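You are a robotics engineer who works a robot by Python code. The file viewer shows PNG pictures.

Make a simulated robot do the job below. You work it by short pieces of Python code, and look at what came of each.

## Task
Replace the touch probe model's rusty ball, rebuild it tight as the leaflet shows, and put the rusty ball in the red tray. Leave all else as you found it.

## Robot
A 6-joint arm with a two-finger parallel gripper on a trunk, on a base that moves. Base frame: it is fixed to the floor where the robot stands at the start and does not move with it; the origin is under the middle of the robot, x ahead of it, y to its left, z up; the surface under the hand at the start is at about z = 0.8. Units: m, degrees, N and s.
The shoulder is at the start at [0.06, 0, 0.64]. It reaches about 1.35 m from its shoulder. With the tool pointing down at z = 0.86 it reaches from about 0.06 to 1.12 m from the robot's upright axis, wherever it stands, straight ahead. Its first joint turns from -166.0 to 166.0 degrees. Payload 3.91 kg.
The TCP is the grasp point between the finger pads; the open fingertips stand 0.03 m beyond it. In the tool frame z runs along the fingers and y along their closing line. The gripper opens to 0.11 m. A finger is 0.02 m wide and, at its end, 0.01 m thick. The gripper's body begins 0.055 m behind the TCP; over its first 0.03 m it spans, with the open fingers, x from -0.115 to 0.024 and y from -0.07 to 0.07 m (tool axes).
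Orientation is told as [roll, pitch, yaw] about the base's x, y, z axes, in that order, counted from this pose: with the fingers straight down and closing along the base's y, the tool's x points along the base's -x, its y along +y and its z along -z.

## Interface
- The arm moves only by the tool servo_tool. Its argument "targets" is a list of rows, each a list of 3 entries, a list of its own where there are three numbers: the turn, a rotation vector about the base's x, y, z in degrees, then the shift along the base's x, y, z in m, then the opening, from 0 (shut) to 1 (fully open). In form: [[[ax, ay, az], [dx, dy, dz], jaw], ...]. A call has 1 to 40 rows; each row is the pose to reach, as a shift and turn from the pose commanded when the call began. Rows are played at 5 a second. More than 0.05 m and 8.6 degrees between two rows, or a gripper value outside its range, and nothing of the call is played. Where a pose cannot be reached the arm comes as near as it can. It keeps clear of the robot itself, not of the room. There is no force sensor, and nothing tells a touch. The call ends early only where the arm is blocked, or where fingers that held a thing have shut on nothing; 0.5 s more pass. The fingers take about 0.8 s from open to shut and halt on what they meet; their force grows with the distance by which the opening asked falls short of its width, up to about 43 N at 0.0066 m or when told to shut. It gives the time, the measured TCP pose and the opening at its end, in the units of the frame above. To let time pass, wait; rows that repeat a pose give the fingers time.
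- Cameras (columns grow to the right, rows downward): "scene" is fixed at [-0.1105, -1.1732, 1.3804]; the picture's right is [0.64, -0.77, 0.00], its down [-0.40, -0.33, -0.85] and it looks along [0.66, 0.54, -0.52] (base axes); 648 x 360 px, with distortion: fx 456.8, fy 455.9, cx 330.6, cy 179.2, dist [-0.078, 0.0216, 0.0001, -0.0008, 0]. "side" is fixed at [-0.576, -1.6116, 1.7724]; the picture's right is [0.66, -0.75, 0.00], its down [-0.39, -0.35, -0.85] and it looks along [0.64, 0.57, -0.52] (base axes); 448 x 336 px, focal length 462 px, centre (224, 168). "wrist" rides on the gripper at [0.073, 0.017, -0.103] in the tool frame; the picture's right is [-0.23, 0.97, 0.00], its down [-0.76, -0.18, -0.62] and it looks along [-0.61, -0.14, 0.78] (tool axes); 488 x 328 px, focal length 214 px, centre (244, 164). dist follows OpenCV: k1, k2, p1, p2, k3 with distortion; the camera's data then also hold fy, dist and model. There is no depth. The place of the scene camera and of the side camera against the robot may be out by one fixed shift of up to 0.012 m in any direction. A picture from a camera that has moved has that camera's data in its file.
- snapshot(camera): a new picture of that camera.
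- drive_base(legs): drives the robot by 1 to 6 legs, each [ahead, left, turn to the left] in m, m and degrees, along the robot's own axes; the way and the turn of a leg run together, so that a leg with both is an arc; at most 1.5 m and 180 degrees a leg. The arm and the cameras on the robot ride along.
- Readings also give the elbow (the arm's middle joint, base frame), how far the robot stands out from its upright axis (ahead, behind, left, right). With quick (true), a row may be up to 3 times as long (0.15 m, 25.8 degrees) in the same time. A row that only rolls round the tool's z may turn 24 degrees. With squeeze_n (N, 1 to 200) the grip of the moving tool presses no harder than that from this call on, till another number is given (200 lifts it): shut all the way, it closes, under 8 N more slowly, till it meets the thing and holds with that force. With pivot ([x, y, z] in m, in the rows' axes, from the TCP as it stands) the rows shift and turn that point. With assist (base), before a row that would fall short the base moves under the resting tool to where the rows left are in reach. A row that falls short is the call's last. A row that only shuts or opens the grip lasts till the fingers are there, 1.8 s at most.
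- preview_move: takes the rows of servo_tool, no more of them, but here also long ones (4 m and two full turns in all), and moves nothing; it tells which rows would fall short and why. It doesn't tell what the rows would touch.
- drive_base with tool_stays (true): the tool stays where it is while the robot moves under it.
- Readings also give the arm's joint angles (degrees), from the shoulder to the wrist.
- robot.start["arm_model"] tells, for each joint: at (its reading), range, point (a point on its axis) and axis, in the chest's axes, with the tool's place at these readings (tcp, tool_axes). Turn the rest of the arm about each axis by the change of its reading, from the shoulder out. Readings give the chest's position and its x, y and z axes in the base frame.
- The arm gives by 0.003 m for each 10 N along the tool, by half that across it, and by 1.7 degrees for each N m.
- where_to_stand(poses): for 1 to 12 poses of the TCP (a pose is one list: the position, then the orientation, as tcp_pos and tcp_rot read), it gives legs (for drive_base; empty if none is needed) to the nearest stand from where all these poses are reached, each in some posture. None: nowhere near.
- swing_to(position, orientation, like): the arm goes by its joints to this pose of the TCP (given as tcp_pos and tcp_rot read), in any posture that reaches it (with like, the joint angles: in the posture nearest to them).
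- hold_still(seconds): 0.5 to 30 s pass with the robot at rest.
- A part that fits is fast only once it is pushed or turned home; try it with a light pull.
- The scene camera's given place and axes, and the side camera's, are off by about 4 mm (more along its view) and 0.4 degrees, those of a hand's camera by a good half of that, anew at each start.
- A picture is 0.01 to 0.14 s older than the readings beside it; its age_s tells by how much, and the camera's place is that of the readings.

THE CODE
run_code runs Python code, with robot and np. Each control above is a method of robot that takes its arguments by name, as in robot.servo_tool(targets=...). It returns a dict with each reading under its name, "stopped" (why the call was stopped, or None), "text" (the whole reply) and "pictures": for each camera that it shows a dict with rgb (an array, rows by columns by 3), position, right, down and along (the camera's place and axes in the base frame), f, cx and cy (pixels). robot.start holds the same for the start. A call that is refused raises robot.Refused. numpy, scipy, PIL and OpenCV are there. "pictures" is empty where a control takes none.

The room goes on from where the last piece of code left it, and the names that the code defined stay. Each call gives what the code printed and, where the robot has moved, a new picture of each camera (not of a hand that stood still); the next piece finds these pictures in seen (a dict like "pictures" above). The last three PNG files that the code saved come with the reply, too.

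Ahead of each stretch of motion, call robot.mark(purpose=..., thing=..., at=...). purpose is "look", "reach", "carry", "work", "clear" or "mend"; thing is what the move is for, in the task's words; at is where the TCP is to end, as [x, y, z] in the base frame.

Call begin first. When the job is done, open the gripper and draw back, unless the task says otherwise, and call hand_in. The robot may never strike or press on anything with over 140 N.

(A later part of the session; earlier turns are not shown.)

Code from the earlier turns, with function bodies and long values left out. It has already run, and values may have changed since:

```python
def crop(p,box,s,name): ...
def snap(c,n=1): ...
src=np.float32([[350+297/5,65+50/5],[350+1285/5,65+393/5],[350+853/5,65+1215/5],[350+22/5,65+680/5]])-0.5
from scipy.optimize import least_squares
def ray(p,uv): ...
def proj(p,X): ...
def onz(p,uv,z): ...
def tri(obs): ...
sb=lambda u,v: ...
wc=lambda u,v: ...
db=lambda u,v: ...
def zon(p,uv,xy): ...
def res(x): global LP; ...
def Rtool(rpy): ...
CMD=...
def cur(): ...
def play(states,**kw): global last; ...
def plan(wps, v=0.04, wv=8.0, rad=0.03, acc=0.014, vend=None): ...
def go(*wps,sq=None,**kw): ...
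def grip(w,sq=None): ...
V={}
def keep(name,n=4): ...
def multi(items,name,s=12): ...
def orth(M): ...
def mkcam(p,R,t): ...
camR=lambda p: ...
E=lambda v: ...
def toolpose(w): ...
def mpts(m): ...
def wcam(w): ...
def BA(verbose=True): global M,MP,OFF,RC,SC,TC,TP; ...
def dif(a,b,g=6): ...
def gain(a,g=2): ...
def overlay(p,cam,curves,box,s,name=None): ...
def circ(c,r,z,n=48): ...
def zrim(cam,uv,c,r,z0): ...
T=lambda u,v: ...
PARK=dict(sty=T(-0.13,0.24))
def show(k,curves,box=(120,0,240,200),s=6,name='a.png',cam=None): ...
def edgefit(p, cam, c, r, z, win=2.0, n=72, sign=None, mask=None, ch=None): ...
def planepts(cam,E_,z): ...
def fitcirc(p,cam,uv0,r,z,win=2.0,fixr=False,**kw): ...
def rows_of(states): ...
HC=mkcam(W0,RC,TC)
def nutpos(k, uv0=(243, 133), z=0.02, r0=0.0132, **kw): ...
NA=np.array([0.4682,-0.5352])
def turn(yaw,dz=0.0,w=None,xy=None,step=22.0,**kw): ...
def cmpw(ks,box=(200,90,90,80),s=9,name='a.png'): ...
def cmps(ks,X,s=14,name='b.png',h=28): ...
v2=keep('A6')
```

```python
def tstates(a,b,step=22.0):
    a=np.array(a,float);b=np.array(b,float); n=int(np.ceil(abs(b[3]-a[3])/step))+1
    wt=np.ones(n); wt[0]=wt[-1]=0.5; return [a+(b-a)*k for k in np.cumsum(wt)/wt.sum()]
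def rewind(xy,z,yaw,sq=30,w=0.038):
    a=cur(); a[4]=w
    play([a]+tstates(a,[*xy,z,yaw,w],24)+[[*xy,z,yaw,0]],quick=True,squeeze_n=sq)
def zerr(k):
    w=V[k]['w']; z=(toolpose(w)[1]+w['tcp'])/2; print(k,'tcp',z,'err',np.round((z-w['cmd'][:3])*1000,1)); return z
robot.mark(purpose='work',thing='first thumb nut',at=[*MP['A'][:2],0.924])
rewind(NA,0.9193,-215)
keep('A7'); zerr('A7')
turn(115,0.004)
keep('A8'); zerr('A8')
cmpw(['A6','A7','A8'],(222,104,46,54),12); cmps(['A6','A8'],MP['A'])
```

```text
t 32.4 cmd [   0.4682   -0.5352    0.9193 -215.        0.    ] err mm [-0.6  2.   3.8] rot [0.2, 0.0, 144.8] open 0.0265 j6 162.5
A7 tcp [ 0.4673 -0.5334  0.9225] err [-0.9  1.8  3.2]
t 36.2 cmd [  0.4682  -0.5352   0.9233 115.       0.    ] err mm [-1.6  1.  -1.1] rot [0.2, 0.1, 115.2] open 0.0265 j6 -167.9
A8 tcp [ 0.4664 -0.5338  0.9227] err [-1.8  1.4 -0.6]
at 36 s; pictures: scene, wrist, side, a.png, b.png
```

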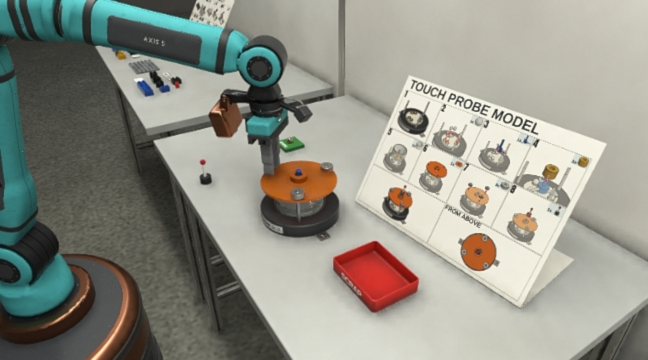

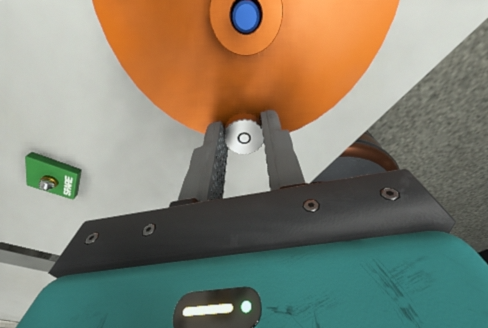

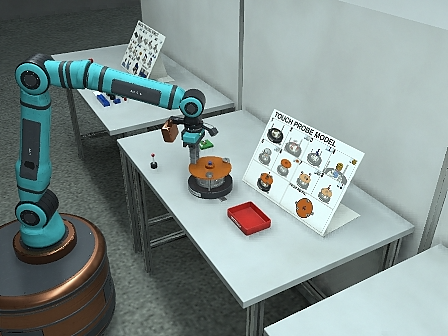

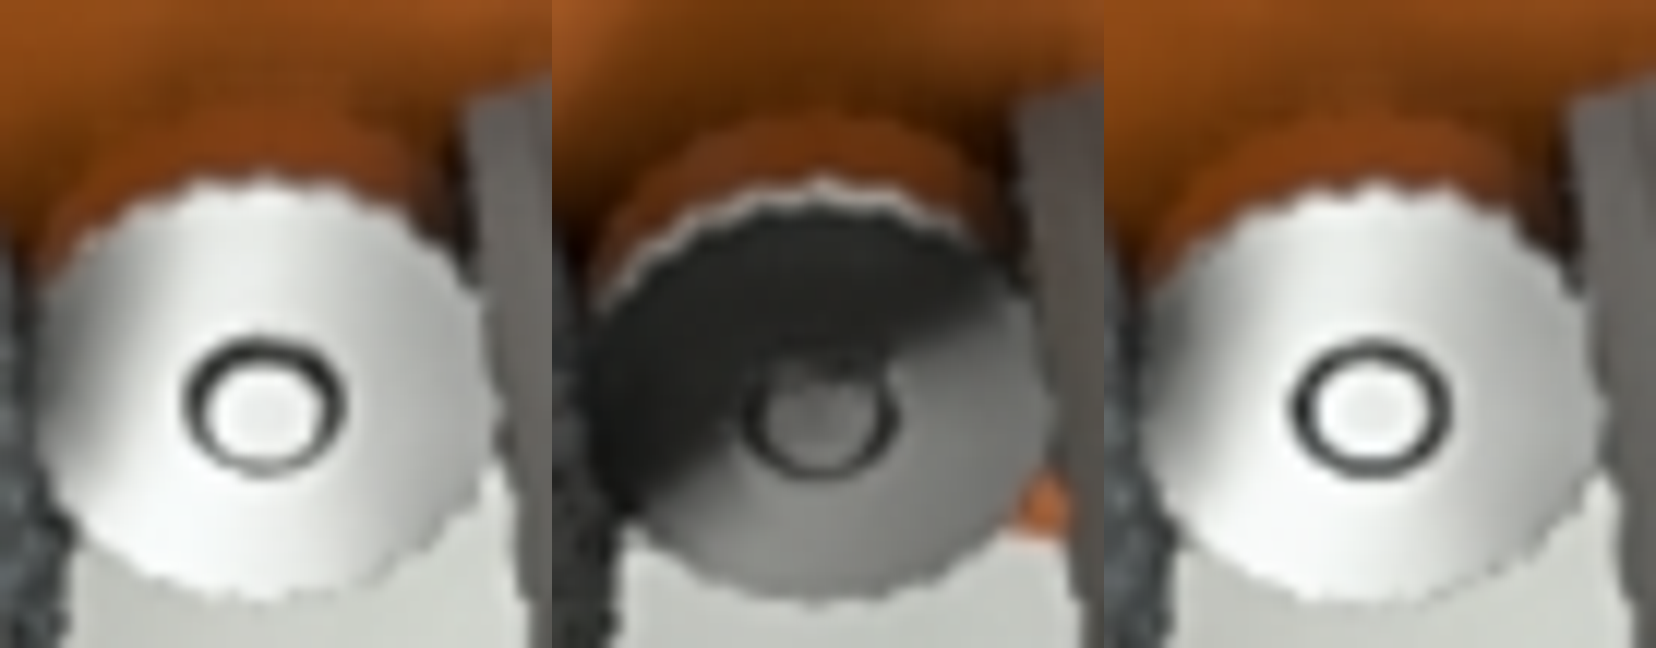

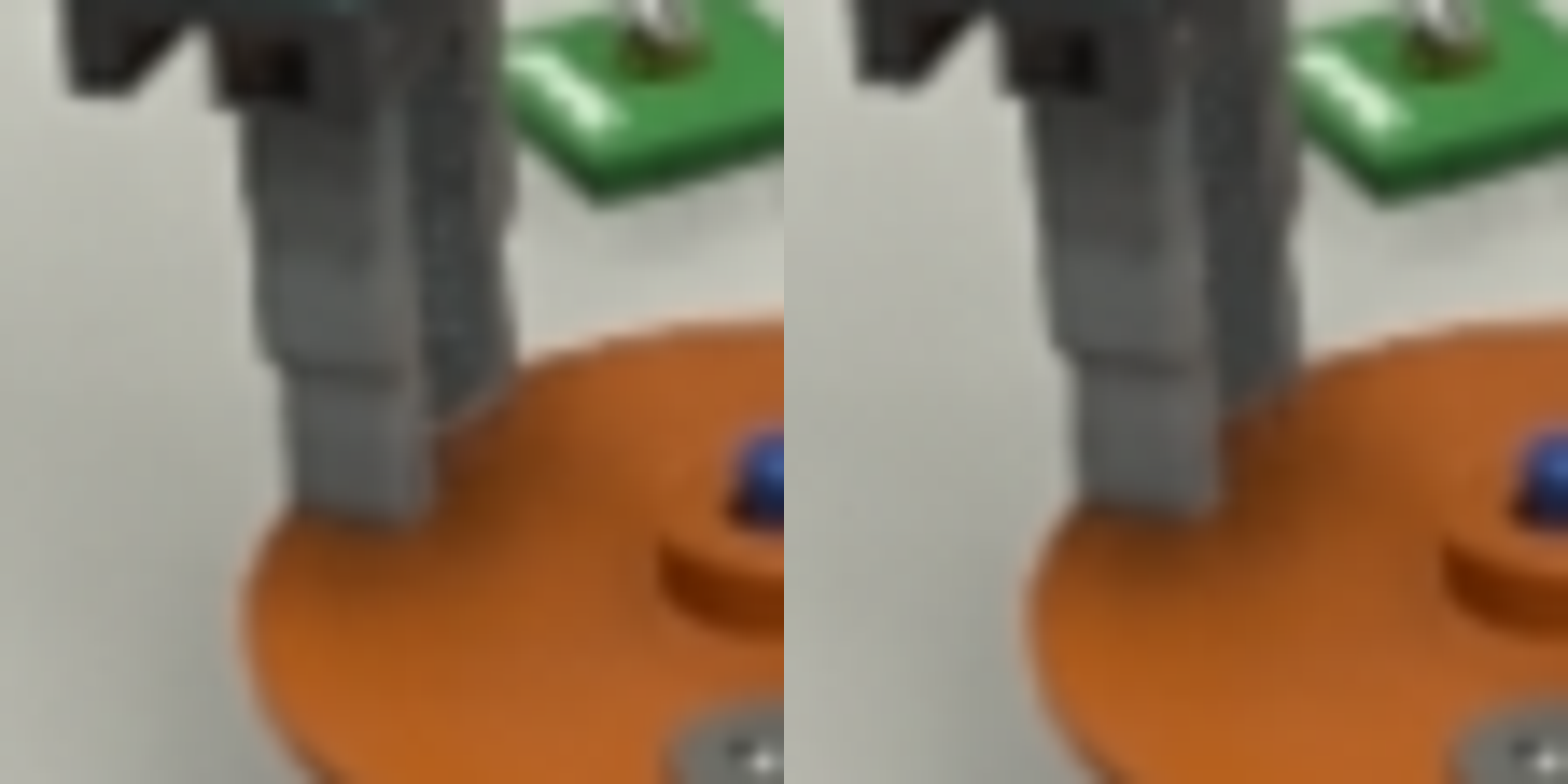

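```python
PIT=0.00125/360
def unscrew(tag,xy,z0,done,n,lo=-215,hi=115):
    for i in range(n):
        rewind(xy,z0+done*PIT,lo)
        turn(hi,(hi-lo)*PIT+0.003); done+=hi-lo
        k=f'{tag}_{done}'; keep(k,2); z=zerr(k)
        if z[2]-CMD['p'][2]>0.0005: print('FREE?'); break
    return done
robot.mark(purpose='work',thing='first thumb nut',at=[*MP['A'][:2],0.927])
dA=unscrew('A',NA,0.918,660,2)
cmpw(['A8',f'A_{dA}'],(222,104,46,54),14); cmps(['A8',f'A_{dA}'],MP['A'])
```

```text
t 40.4 cmd [   0.4682   -0.5352    0.9203 -215.        0.    ] err mm [-2.4  2.8  2.6] rot [0.0, 0.2, 144.9] open 0.0265 j6 162.3
t 44.2 cmd [  0.4682  -0.5352   0.9244 115.       0.    ] err mm [-3.   1.5 -0.9] rot [0.0, -0.1, 115.1] open 0.0265 j6 -168.1
A_990 tcp [ 0.4656 -0.5341  0.9238] err [-2.6  1.1 -0.6]
t 48.8 cmd [   0.4682   -0.5352    0.9214 -215.        0.    ] err mm [-2.5  1.3  2.5] rot [0.1, -0.2, 145.4] open 0.0265 j6 162.1
t 52.6 cmd [  0.4682  -0.5352   0.9256 115.       0.    ] err mm [-2.   1.2  1.5] rot [-0.1, 0.1, 115.1] open 0.0265 j6 -168.0
A_1320 tcp [ 0.4667 -0.5337  0.9274] err [-1.5  1.5  1.8]
FREE?
at 53 s; pictures: scene, wrist, side, a.png, b.png
```

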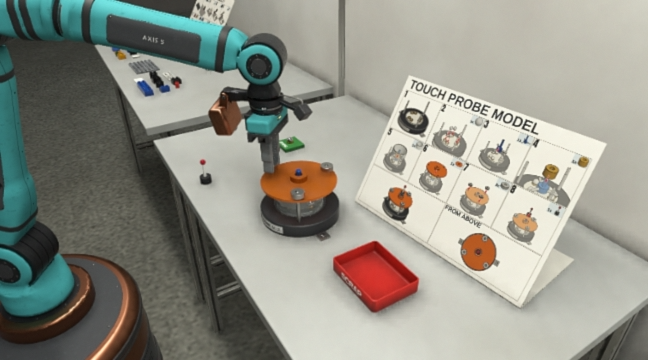

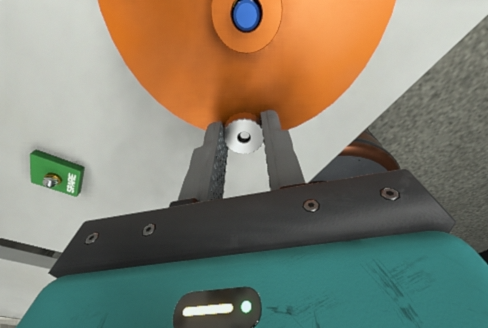

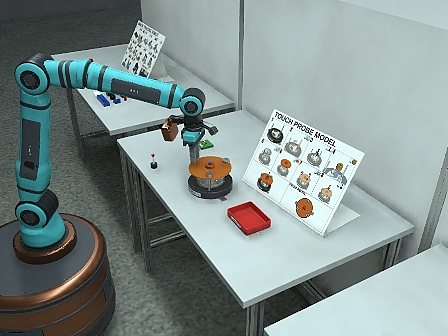

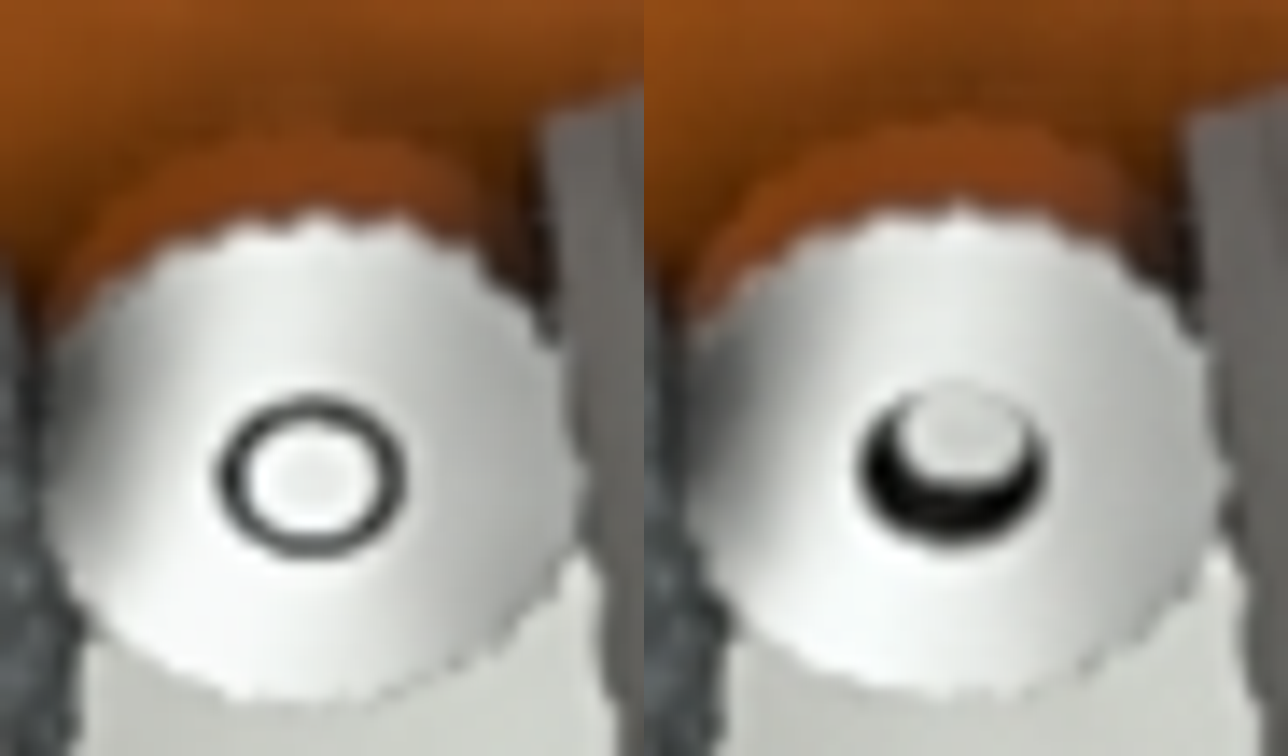

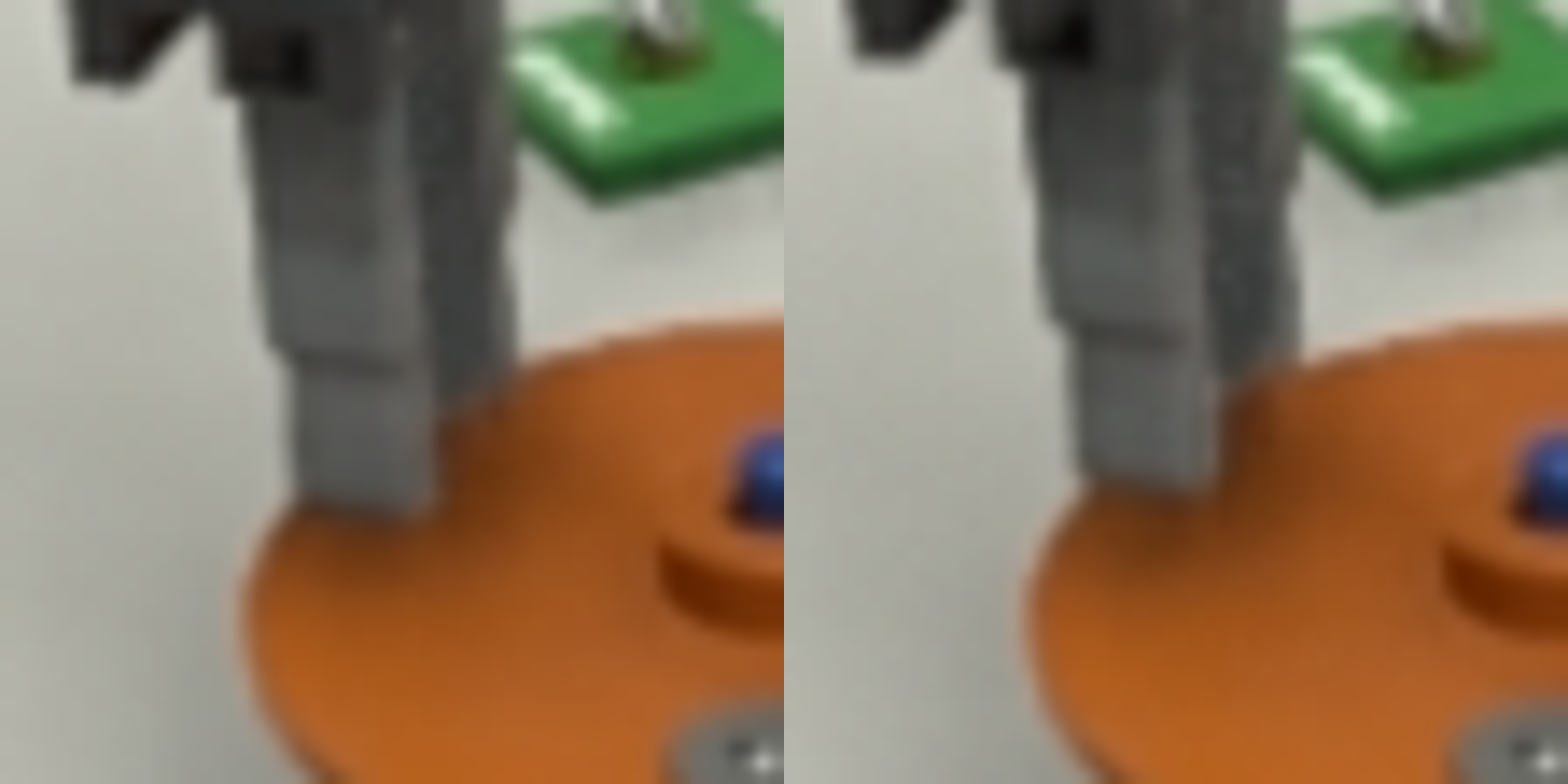

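```python
PARK.update(A=T(-0.075,0.165),B=T(-0.02,0.165),C=T(-0.13,0.16))
x,y=PARK['A']
robot.mark(purpose='carry',thing='first thumb nut',at=[x,y,0.832])
go([*NA,0.945,115,0],v=0.012)
keep('A_up'); z=zerr('A_up'); cmpw(['A_1320','A_up'],(200,70,90,100),8)
assert z[2]>0.945
go([*NA,0.965,110,0],[x,y,0.95,70,0],[x,y,0.85,45,0],[x,y,0.8288,45,0],rad=0.04,vend=0.006)
keep('A_down'); zerr('A_down')
robot.mark(purpose='clear',thing='first thumb nut',at=[x,y,0.9])
grip(0.042); keep('A_rel'); cmpw(['A_down','A_rel'],name='b.png')
```

```text
t 53.7 cmd [  0.4682  -0.5352   0.945  115.       0.    ] err mm [-2.2  1.5  2.6] rot [-0.1, 0.1, 115.0] open 0.0265 j6 -167.9
A_up tcp [ 0.4659 -0.5333  0.9473] err [-2.3  1.9  2.3]
t 56.8 cmd [ 0.4609 -0.4193  0.8288 45.      0.    ] err mm [-1.8  1.   3.3] rot [0.0, 0.0, 45.1] open 0.0265 j6 -91.6
A_down tcp [ 0.4595 -0.418   0.8327] err [-1.4  1.3  3.9]
t 57.4 cmd [ 0.4609 -0.4193  0.8288 45.      0.042 ] err mm [-2.7  0.2  2.8] rot [0.0, 0.0, 45.1] open 0.0425 j6 -91.5
at 57 s; pictures: scene, wrist, side, a.png, b.png
```

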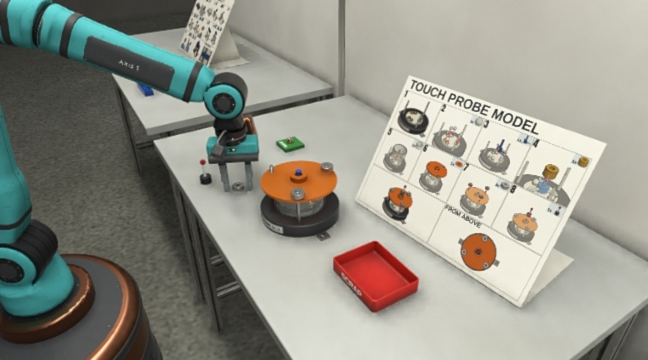

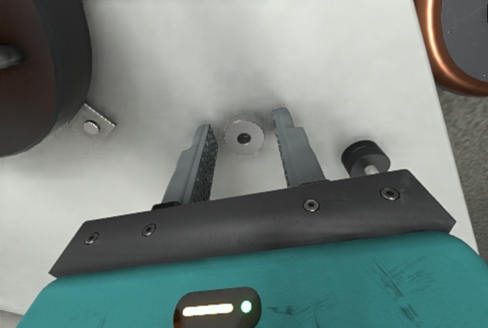

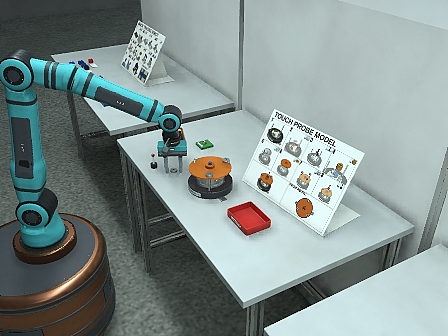

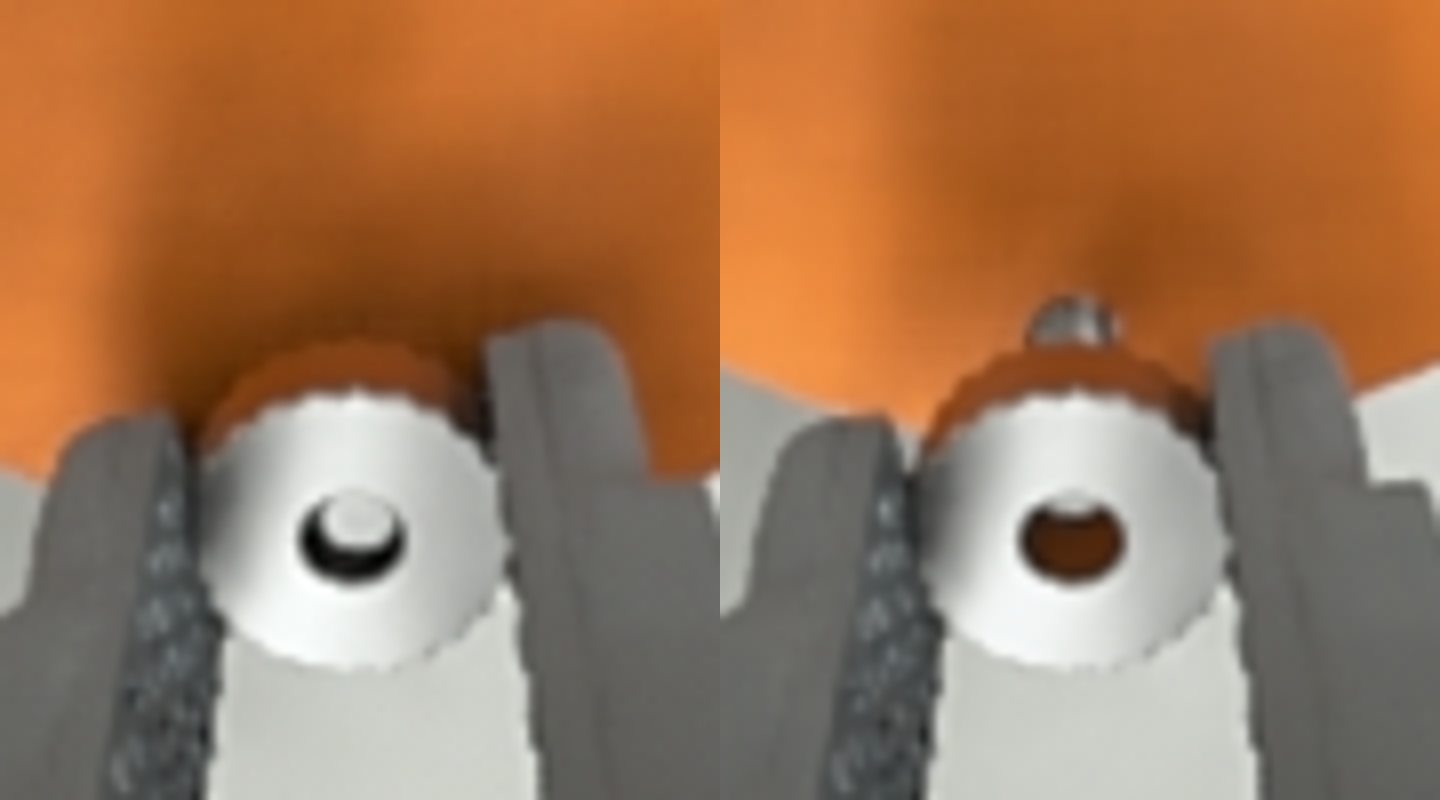

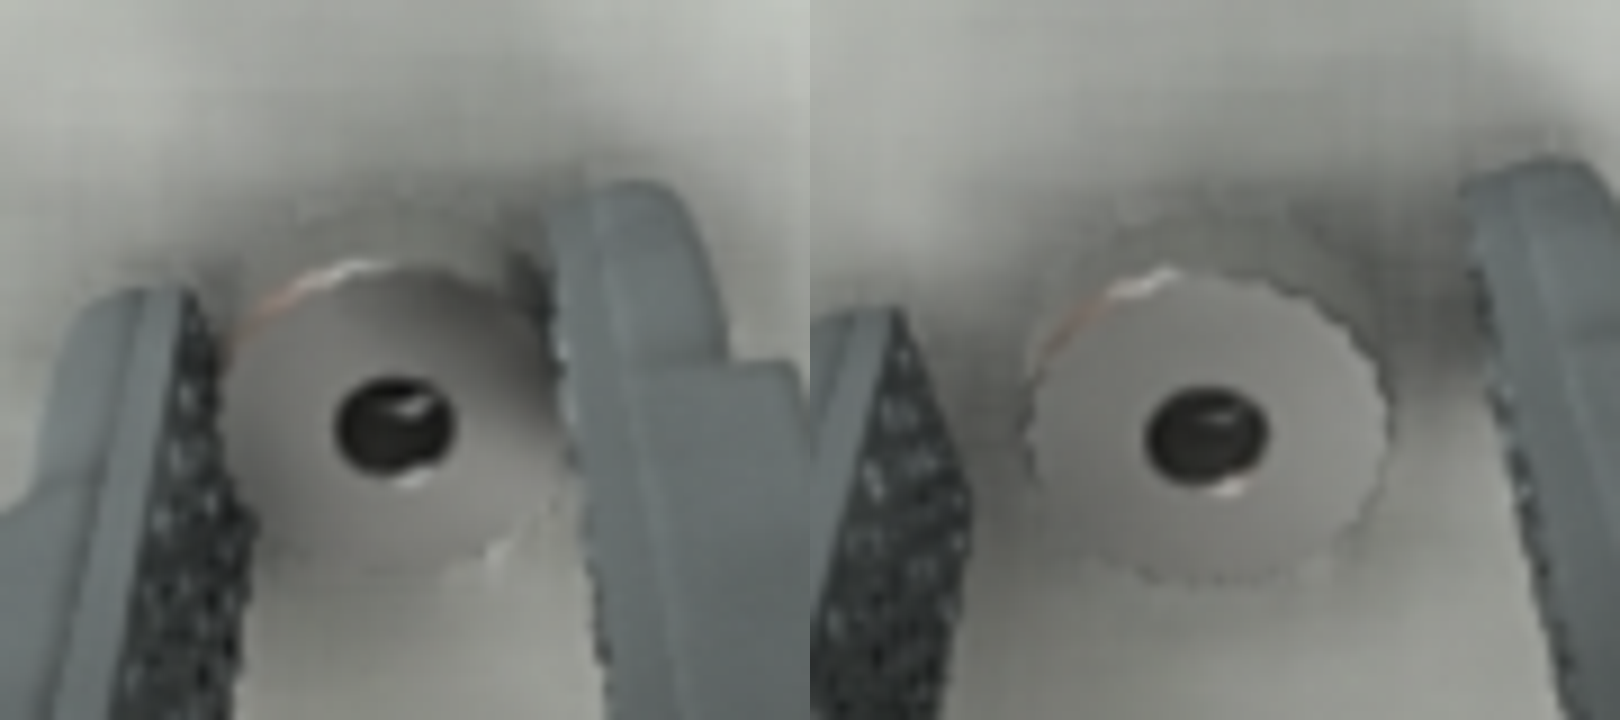

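```python
CO=NA-MP['A'][:2]; NB=MP['B'][:2]+CO; NC=MP['C'][:2]+CO
def goq(*wps,wv=14,**kw): return play(plan(wps,wv=wv,**kw),quick=True)
robot.mark(purpose='reach',thing='second thumb nut',at=[*MP['B'][:2],0.92])
goq([x,y,0.89,45,0.042],[x+0.005,y-0.02,0.975,10,0.042],[*NB,0.975,-205,0.042],[*NB,0.935,-215,0.042],rad=0.03,vend=0.008)
v=keep('B1'); zerr('B1'); c,r=nutpos('B1',(243.5,123),z=0.0372,win=3)
show('B1',[circ(c,r,0.0372),circ([0,0],0.0002,0.0372)],(190,80,110,100),10,cam=HC)
```

```text
t 62.8 cmd [   0.5452   -0.623     0.935  -215.        0.042 ] err mm [-3.6  1.2  4.2] rot [-0.1, -0.1, 144.9] open 0.0425 j6 162.8
B1 tcp [ 0.5421 -0.621   0.9384] err [-3.1  1.9  3.4]
B1 uv [243.8 123.2] tool mm [0.78 0.27] r 13.08 by size [ 0.1  0.1 38.4] world off [ 0.48 -0.66] 68 0.13
at 63 s; pictures: scene, wrist, side, a.png
```

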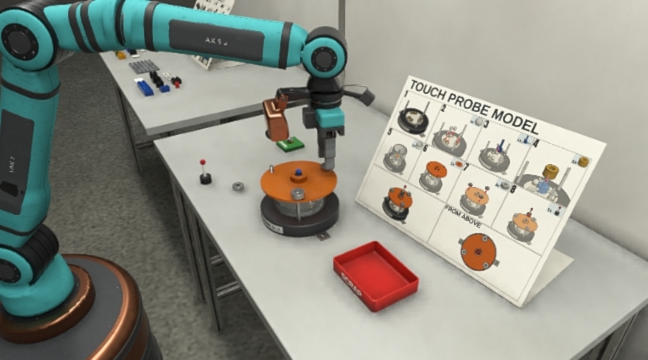

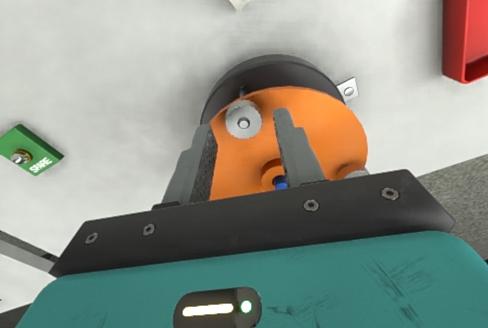

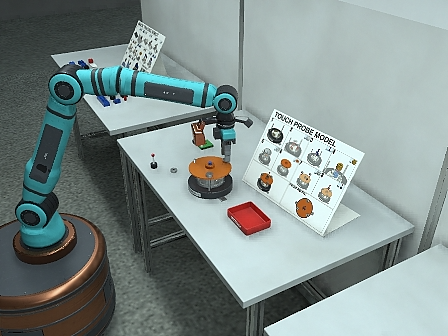

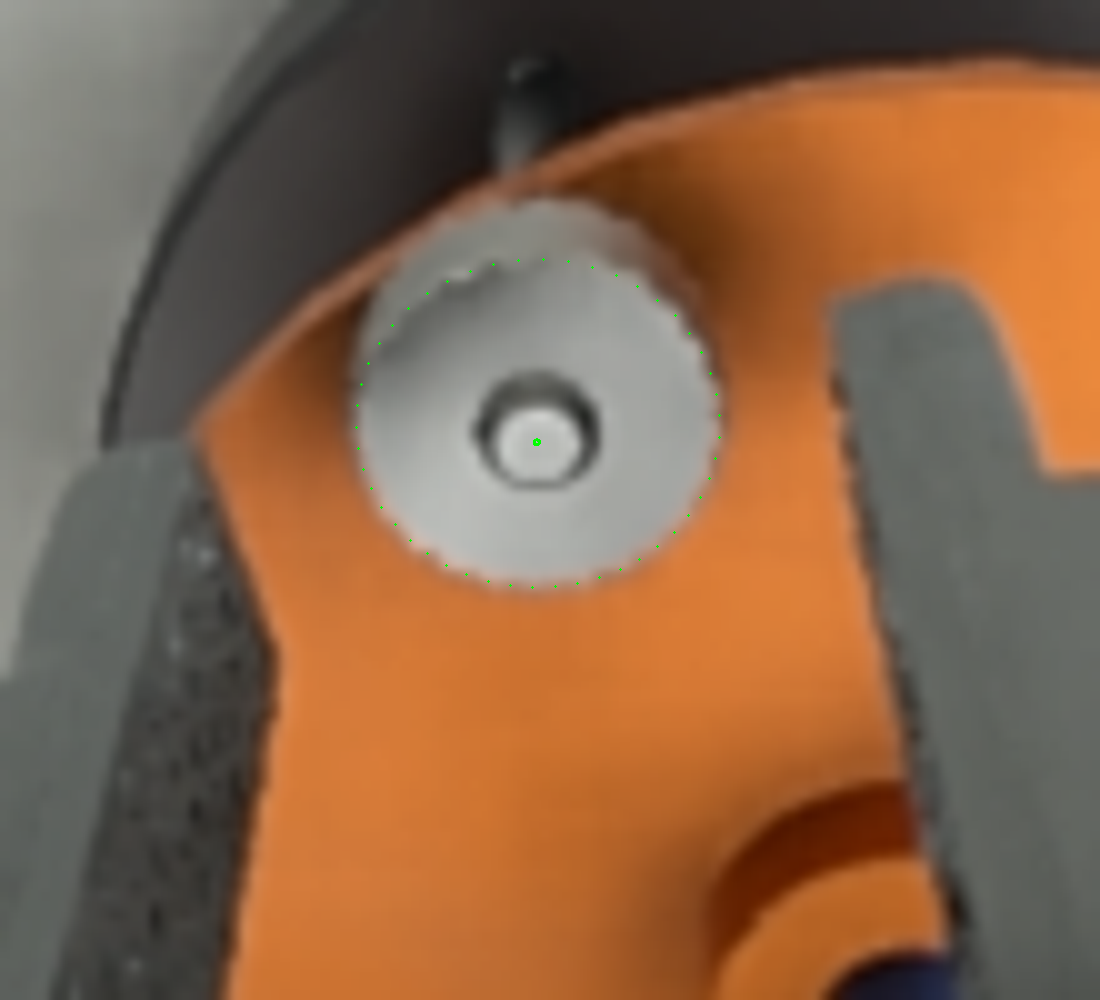

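```python
def res2(x):
    res(x); return (proj(SC,LP)-(src+0.5)).ravel()
s=least_squares(res2,[0.586,-0.67,-0.2,0.5,0.42,0.3]); res2(s.x); print(LP, onz(wcam(V['B1']['w']),(237,10),0.8))
e=LP[3]+(LP[0]-LP[3])*(0.972-0.8)/(LP[0][2]-0.8); clr=(e[:2]-MP['B'][:2])@[np.cos(s.x[2]),np.sin(s.x[2])]; print('leaflet distance',clr)
assert clr>0.14
play(list(plan([[*NB,0.9175,-215,0.04]],v=0.01))+[[*NB,0.9175,-215,0]],squeeze_n=30)
keep('B2'); zerr('B2')
robot.mark(purpose='work',thing='second thumb nut',at=[*MP['B'][:2],0.927])
turn(115,330*PIT+0.001); keep('B_330'); zerr('B_330')
cmpw(['B2','B_330'])
```

```text
[[ 0.7401 -0.6908  1.0607]
 [ 0.6563 -1.102   1.0607]
 [ 0.5081 -1.0718  0.8   ]
 [ 0.592  -0.6606  0.8   ]] [ 0.5885 -0.6622  0.8   ]
leaflet distance 0.15604738950532454
t 64.9 cmd [   0.5452   -0.623     0.9175 -215.        0.    ] err mm [-3.   2.1  3. ] rot [-0.1, -0.1, 144.9] open 0.0264 j6 162.9
B2 tcp [ 0.5431 -0.6209  0.9204] err [-2.1  2.   2.9]
t 68.7 cmd [  0.5452  -0.623    0.9196 115.       0.    ] err mm [-2.9  0.7  2.4] rot [-0.1, 0.0, 115.2] open 0.0264 j6 -167.4
B_330 tcp [ 0.5425 -0.6221  0.9212] err [-2.8  0.9  1.6]
at 69 s; pictures: scene, wrist, side, a.png
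```

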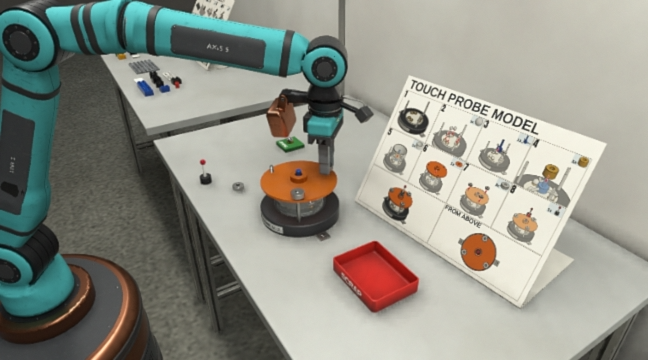

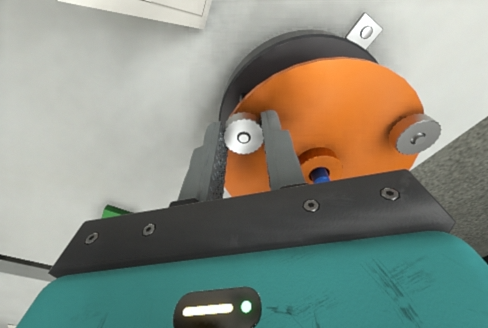

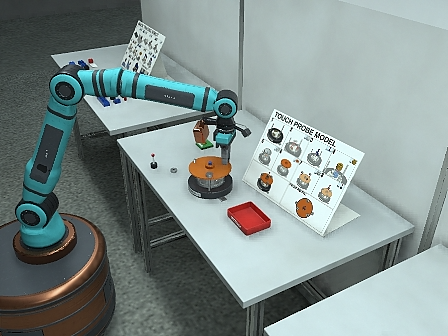

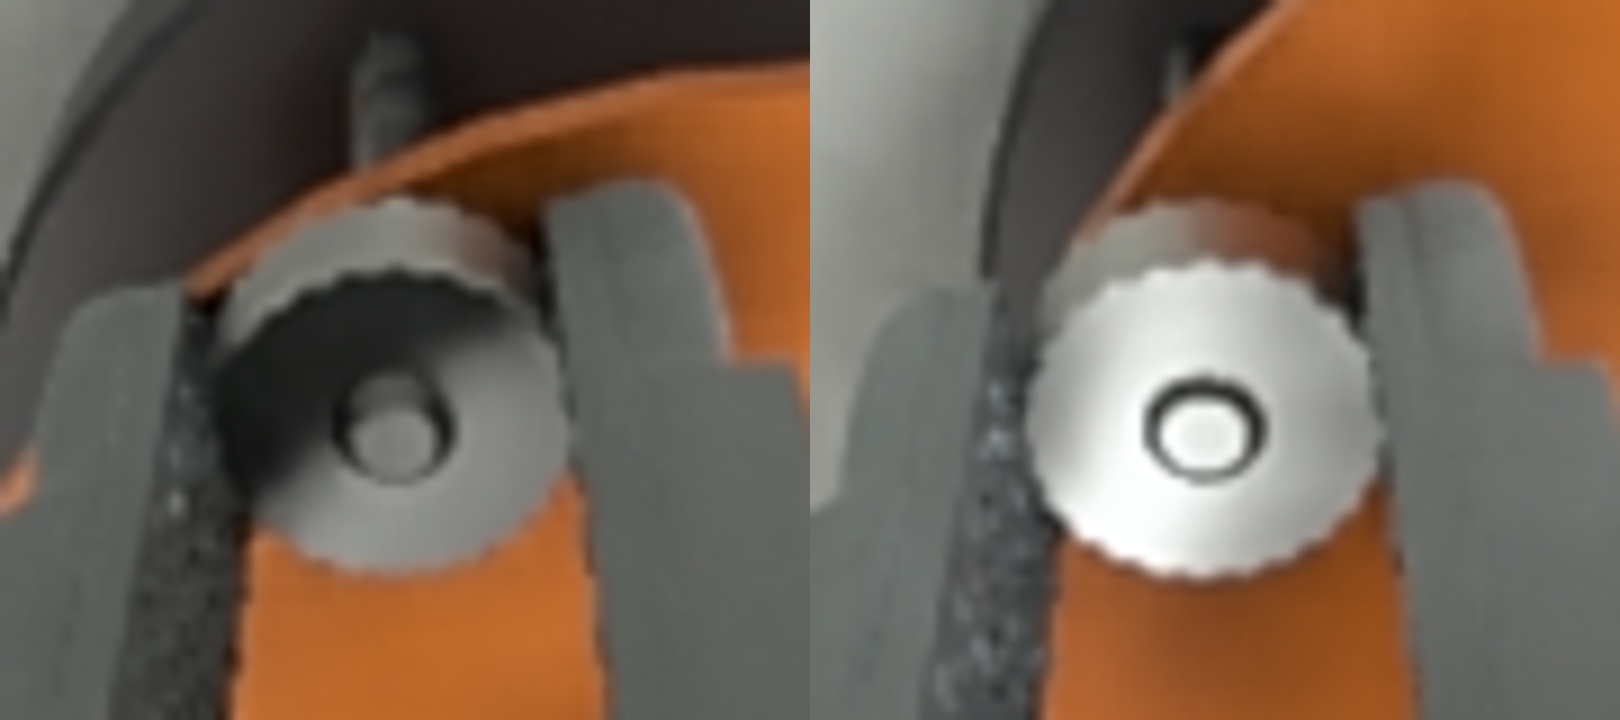

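```python
def unscrew(tag,xy,z0,done,strokes,thr):
    for lo,hi in strokes:
        rewind(xy,z0+done*PIT,lo)
        turn(hi,(hi-lo)*PIT+0.003); done+=hi-lo
        k=f'{tag}_{done}'; keep(k,2); z=zerr(k)
        if z[2]-CMD['p'][2]>thr: print('FREE?'); break
    return done
dB=unscrew('B',NB,0.9175,330,[(-215,115),(-215,115),(-215,-45)],0.0015)
cmpw([k for k in V if k.startswith('B_')],(222,104,46,54),9)
```

```text
t 73.2 cmd [   0.5452   -0.623     0.9186 -215.        0.    ] err mm [-2.8  0.8  3.2] rot [0.2, 0.0, 144.8] open 0.0264 j6 163.0
t 77.0 cmd [  0.5452  -0.623    0.9228 115.       0.    ] err mm [-2.9  1.7 -0.9] rot [-0.1, 0.0, 114.9] open 0.0264 j6 -167.2
B_660 tcp [ 0.5427 -0.6217  0.9213] err [-2.5  1.2 -1.5]
t 81.4 cmd [   0.5452   -0.623     0.9198 -215.        0.    ] err mm [-2.5  1.2  0.9] rot [0.0, 0.2, 145.0] open 0.0264 j6 162.7
t 85.2 cmd [  0.5452  -0.623    0.9239 115.       0.    ] err mm [-1.8  0.5 -0.4] rot [-0.2, 0.1, 115.2] open 0.0264 j6 -167.5
B_990 tcp [ 0.543  -0.6215  0.9223] err [-2.3  1.5 -1.6]
t 89.4 cmd [   0.5452   -0.623     0.9209 -215.        0.    ] err mm [-2.8  1.6  1.4] rot [0.1, 0.1, 144.9] open 0.0264 j6 162.9
t 91.8 cmd [  0.5452  -0.623    0.9245 -45.       0.    ] err mm [-2.1  1.1  1.8] rot [-0.1, 0.0, -45.2] open 0.0264 j6 -7.0
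B_1160 tcp [ 0.5429 -0.6217  0.9256] err [-2.3  1.2  1.1]
at 92 s; pictures: scene, wrist, side, a.png
```

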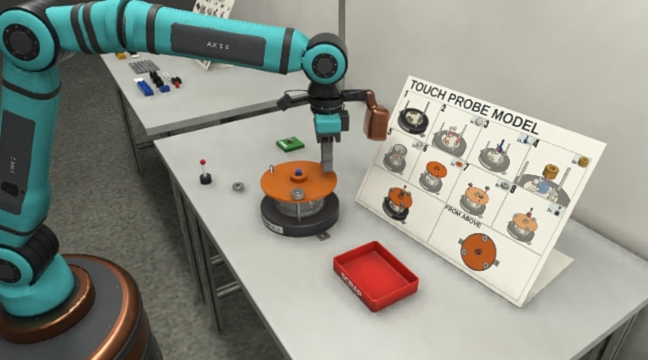

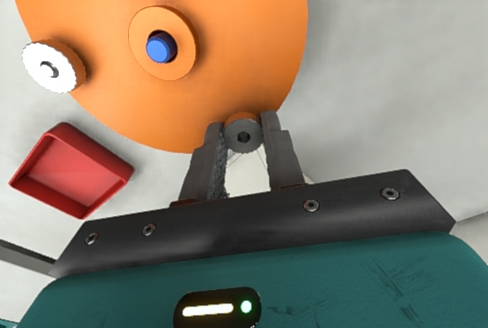

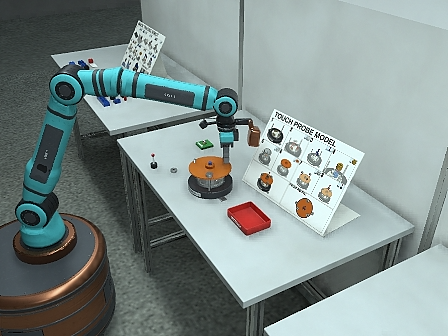

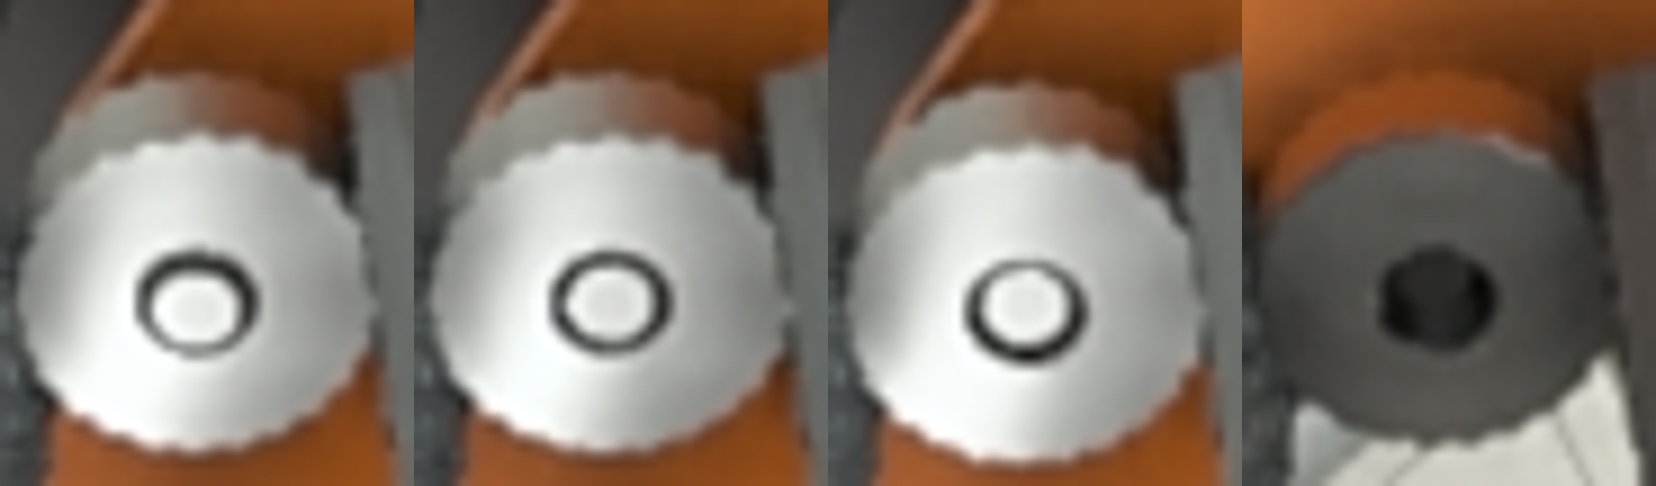

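```python
x,y=PARK['B']
robot.mark(purpose='carry',thing='second thumb nut',at=[x,y,0.832])
go([*NB,0.932,-35,0],v=0.008)
keep('B_up'); z=zerr('B_up')
assert z[2]>0.931
goq([*NB,0.975,-30,0],[x,y,0.96,35,0],[x,y,0.87,45,0],[x,y,0.8296,45,0],rad=0.025,vend=0.006)
keep('B_down'); zerr('B_down')
robot.mark(purpose='clear',thing='second thumb nut',at=[x,y,0.9])
grip(0.042); keep('B_rel'); cmpw(['B_down','B_rel'],name='b.png')
robot.mark(purpose='reach',thing='third thumb nut',at=[*MP['C'][:2],0.92])
goq([x,y,0.89,45,0.042],[x-0.01,y-0.02,0.975,10,0.042],[*NC,0.975,-212,0.042],[*NC,0.935,-222,0.042],rad=0.03,vend=0.008)
v=keep('C1'); zerr('C1'); c,r=nutpos('C1',(243.5,123),z=0.038,win=3)
show('C1',[circ(c,r,0.038),circ([0,0],0.0002,0.038)],(190,80,110,100),10,cam=HC)
```

```text
t 92.8 cmd [  0.5452  -0.623    0.932  -35.       0.    ] err mm [-1.4  1.4  0.3] rot [-0.3, -0.3, -34.8] open 0.0264 j6 -17.2
B_up tcp [ 0.5434 -0.6224  0.9326] err [-1.9  0.6  0.6]
t 96.0 cmd [ 0.513  -0.4371  0.8296 45.      0.    ] err mm [-1.3  3.2  2.1] rot [0.0, -0.1, 45.1] open 0.0264 j6 -89.2
B_down tcp [ 0.5111 -0.434   0.8315] err [-1.9  3.1  1.9]
t 96.5 cmd [ 0.513  -0.4371  0.8296 45.      0.042 ] err mm [-1.1  3.1  1.6] rot [0.0, -0.1, 45.1] open 0.0419 j6 -89.1
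t 101.9 cmd [   0.4307   -0.6458    0.935  -222.        0.042 ] err mm [-1.4  1.2  2. ] rot [-0.2, 0.0, 138.2] open 0.0419 j6 161.6
C1 tcp [ 0.4289 -0.6444  0.9372] err [-1.8  1.4  2.2]
C1 uv [245.8 125.6] tool mm [-1.85  1.16] r 13.62 by size [ 0.4  1.7 33.7] world off [-2.15  0.37] 69 0.15
at 102 s; pictures: scene, wrist, side, b.png, a.png
```

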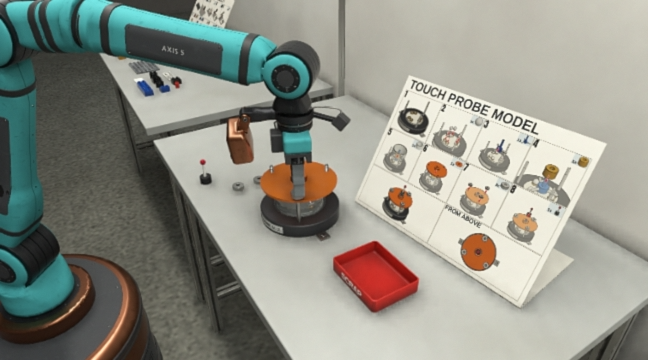

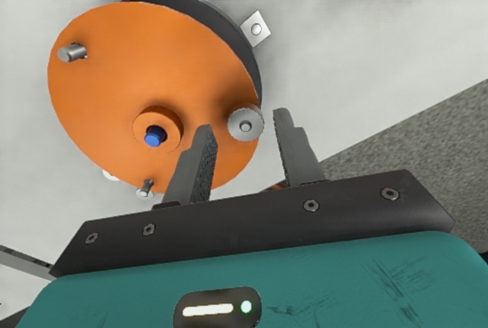

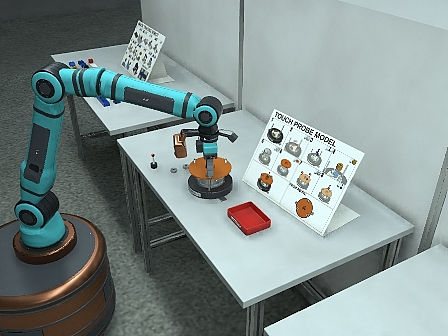

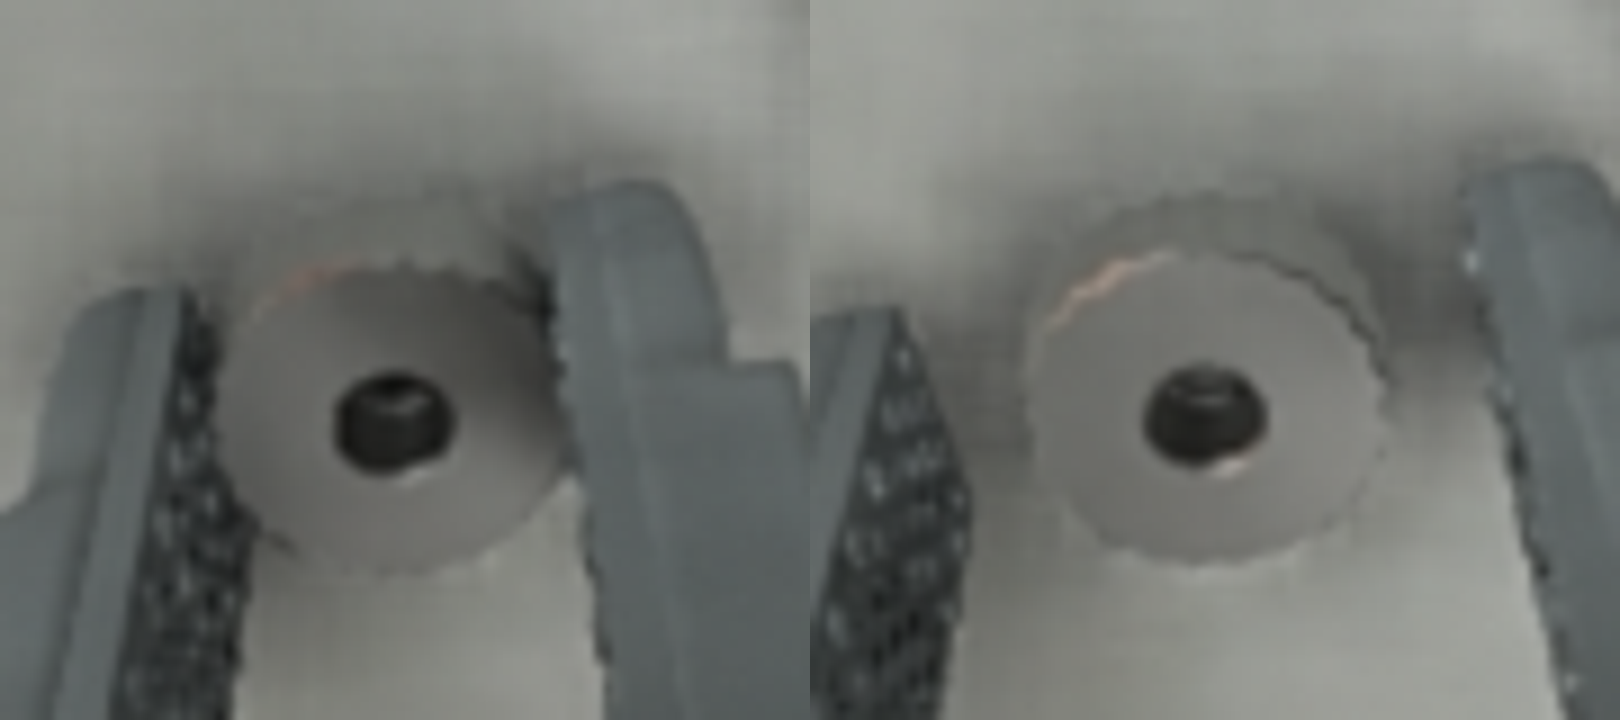

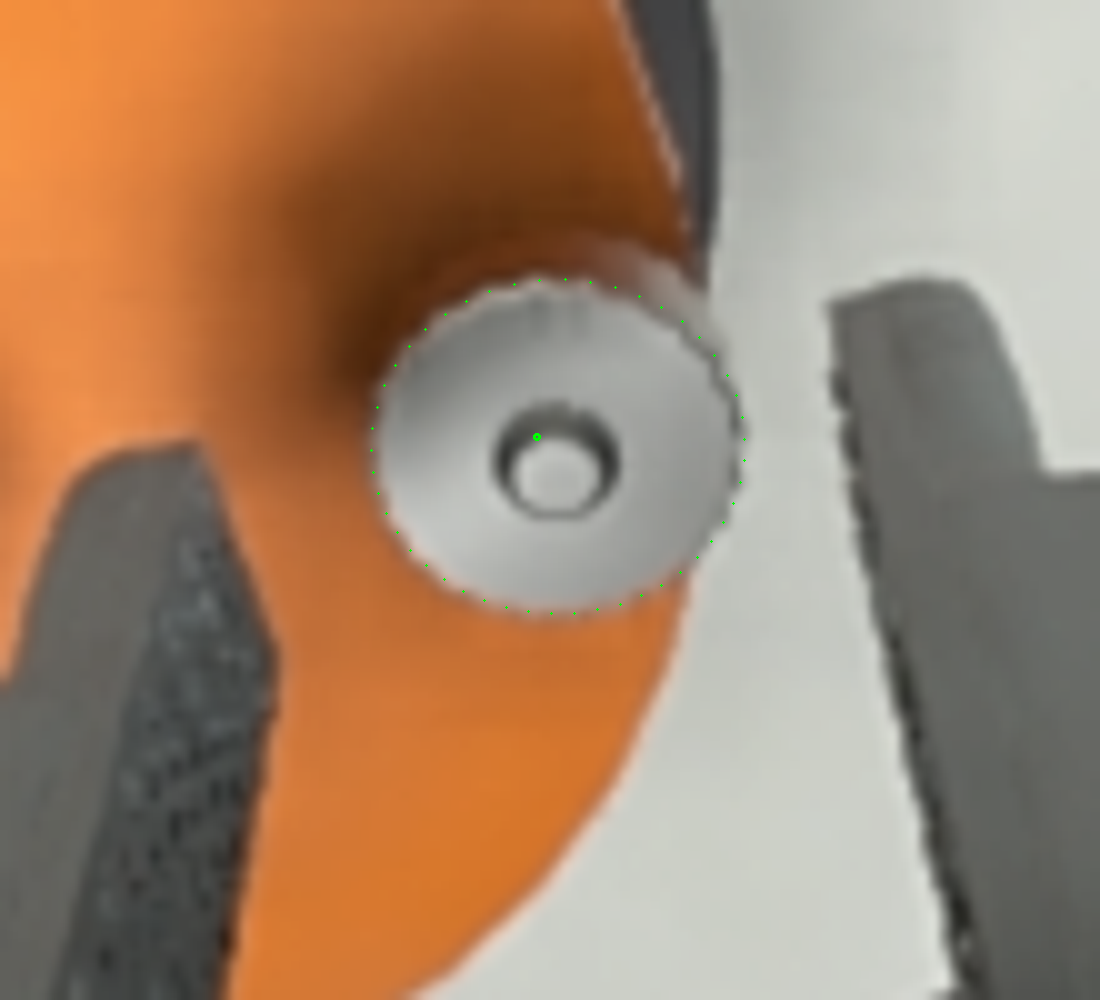

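```python
NC=NC+[-0.0011,-0.0003]
play(list(plan([[*NC,0.9183,-222,0.04]],v=0.01))+[[*NC,0.9183,-222,0]],squeeze_n=30)
keep('C2'); zerr('C2')
robot.mark(purpose='work',thing='third thumb nut',at=[*MP['C'][:2],0.927])
turn(108,330*PIT+0.001); keep('C_330'); zerr('C_330')
dC=unscrew('C',NC,0.9183,330,[(-222,108),(-222,108),(-90,80)],0.0005)
cmpw(['C2']+[k for k in V if k.startswith('C_')],(222,104,46,54),7)
```

```text
t 103.7 cmd [   0.4296   -0.6461    0.9183 -222.        0.    ] err mm [-2.7  0.6  0. ] rot [-0.2, 0.1, 138.2] open 0.0266 j6 161.4
C2 tcp [ 0.4271 -0.6444  0.9185] err [-2.5  1.7  0.2]
t 107.4 cmd [  0.4296  -0.6461   0.9204 108.       0.    ] err mm [-2.6  1.6  0.4] rot [-0.1, 0.0, 107.8] open 0.0266 j6 -168.3
C_330 tcp [ 0.4269 -0.6443  0.9208] err [-2.7  1.8  0.4]
t 111.6 cmd [   0.4296   -0.6461    0.9194 -222.        0.    ] err mm [-2.7  3.4  2.5] rot [0.3, 0.2, 137.9] open 0.0265 j6 161.9
t 115.4 cmd [  0.4296  -0.6461   0.9236 108.       0.    ] err mm [-2.6  1.1 -0.4] rot [-0.1, -0.1, 108.0] open 0.0263 j6 -168.4
C_660 tcp [ 0.4269 -0.6446  0.9234] err [-2.7  1.5 -0.2]
t 119.8 cmd [   0.4296   -0.6461    0.9206 -222.        0.    ] err mm [-1.6  2.2  2.4] rot [-0.1, 0.0, 137.8] open 0.0263 j6 161.8
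t 123.6 cmd [  0.4296  -0.6461   0.9247 108.       0.    ] err mm [-1.9  0.6 -0.4] rot [0.0, -0.1, 108.0] open 0.0262 j6 -168.5
C_990 tcp [ 0.4276 -0.6451  0.9237] err [-2.   1.  -1.1]
t 127.2 cmd [  0.4296  -0.6461   0.9217 -90.       0.    ] err mm [-1.9  0.3  2.7] rot [-0.2, -0.2, -90.1] open 0.0268 j6 29.8
t 129.6 cmd [ 0.4296 -0.6461  0.9253 80.      0.    ] err mm [-1.8  1.4  2.3] rot [-0.1, -0.2, 79.9] open 0.0268 j6 -140.4
C_1160 tcp [ 0.4276 -0.645   0.9272] err [-2.   1.1  1.9]
FREE?
at 130 s; pictures: scene, wrist, side, a.png
```

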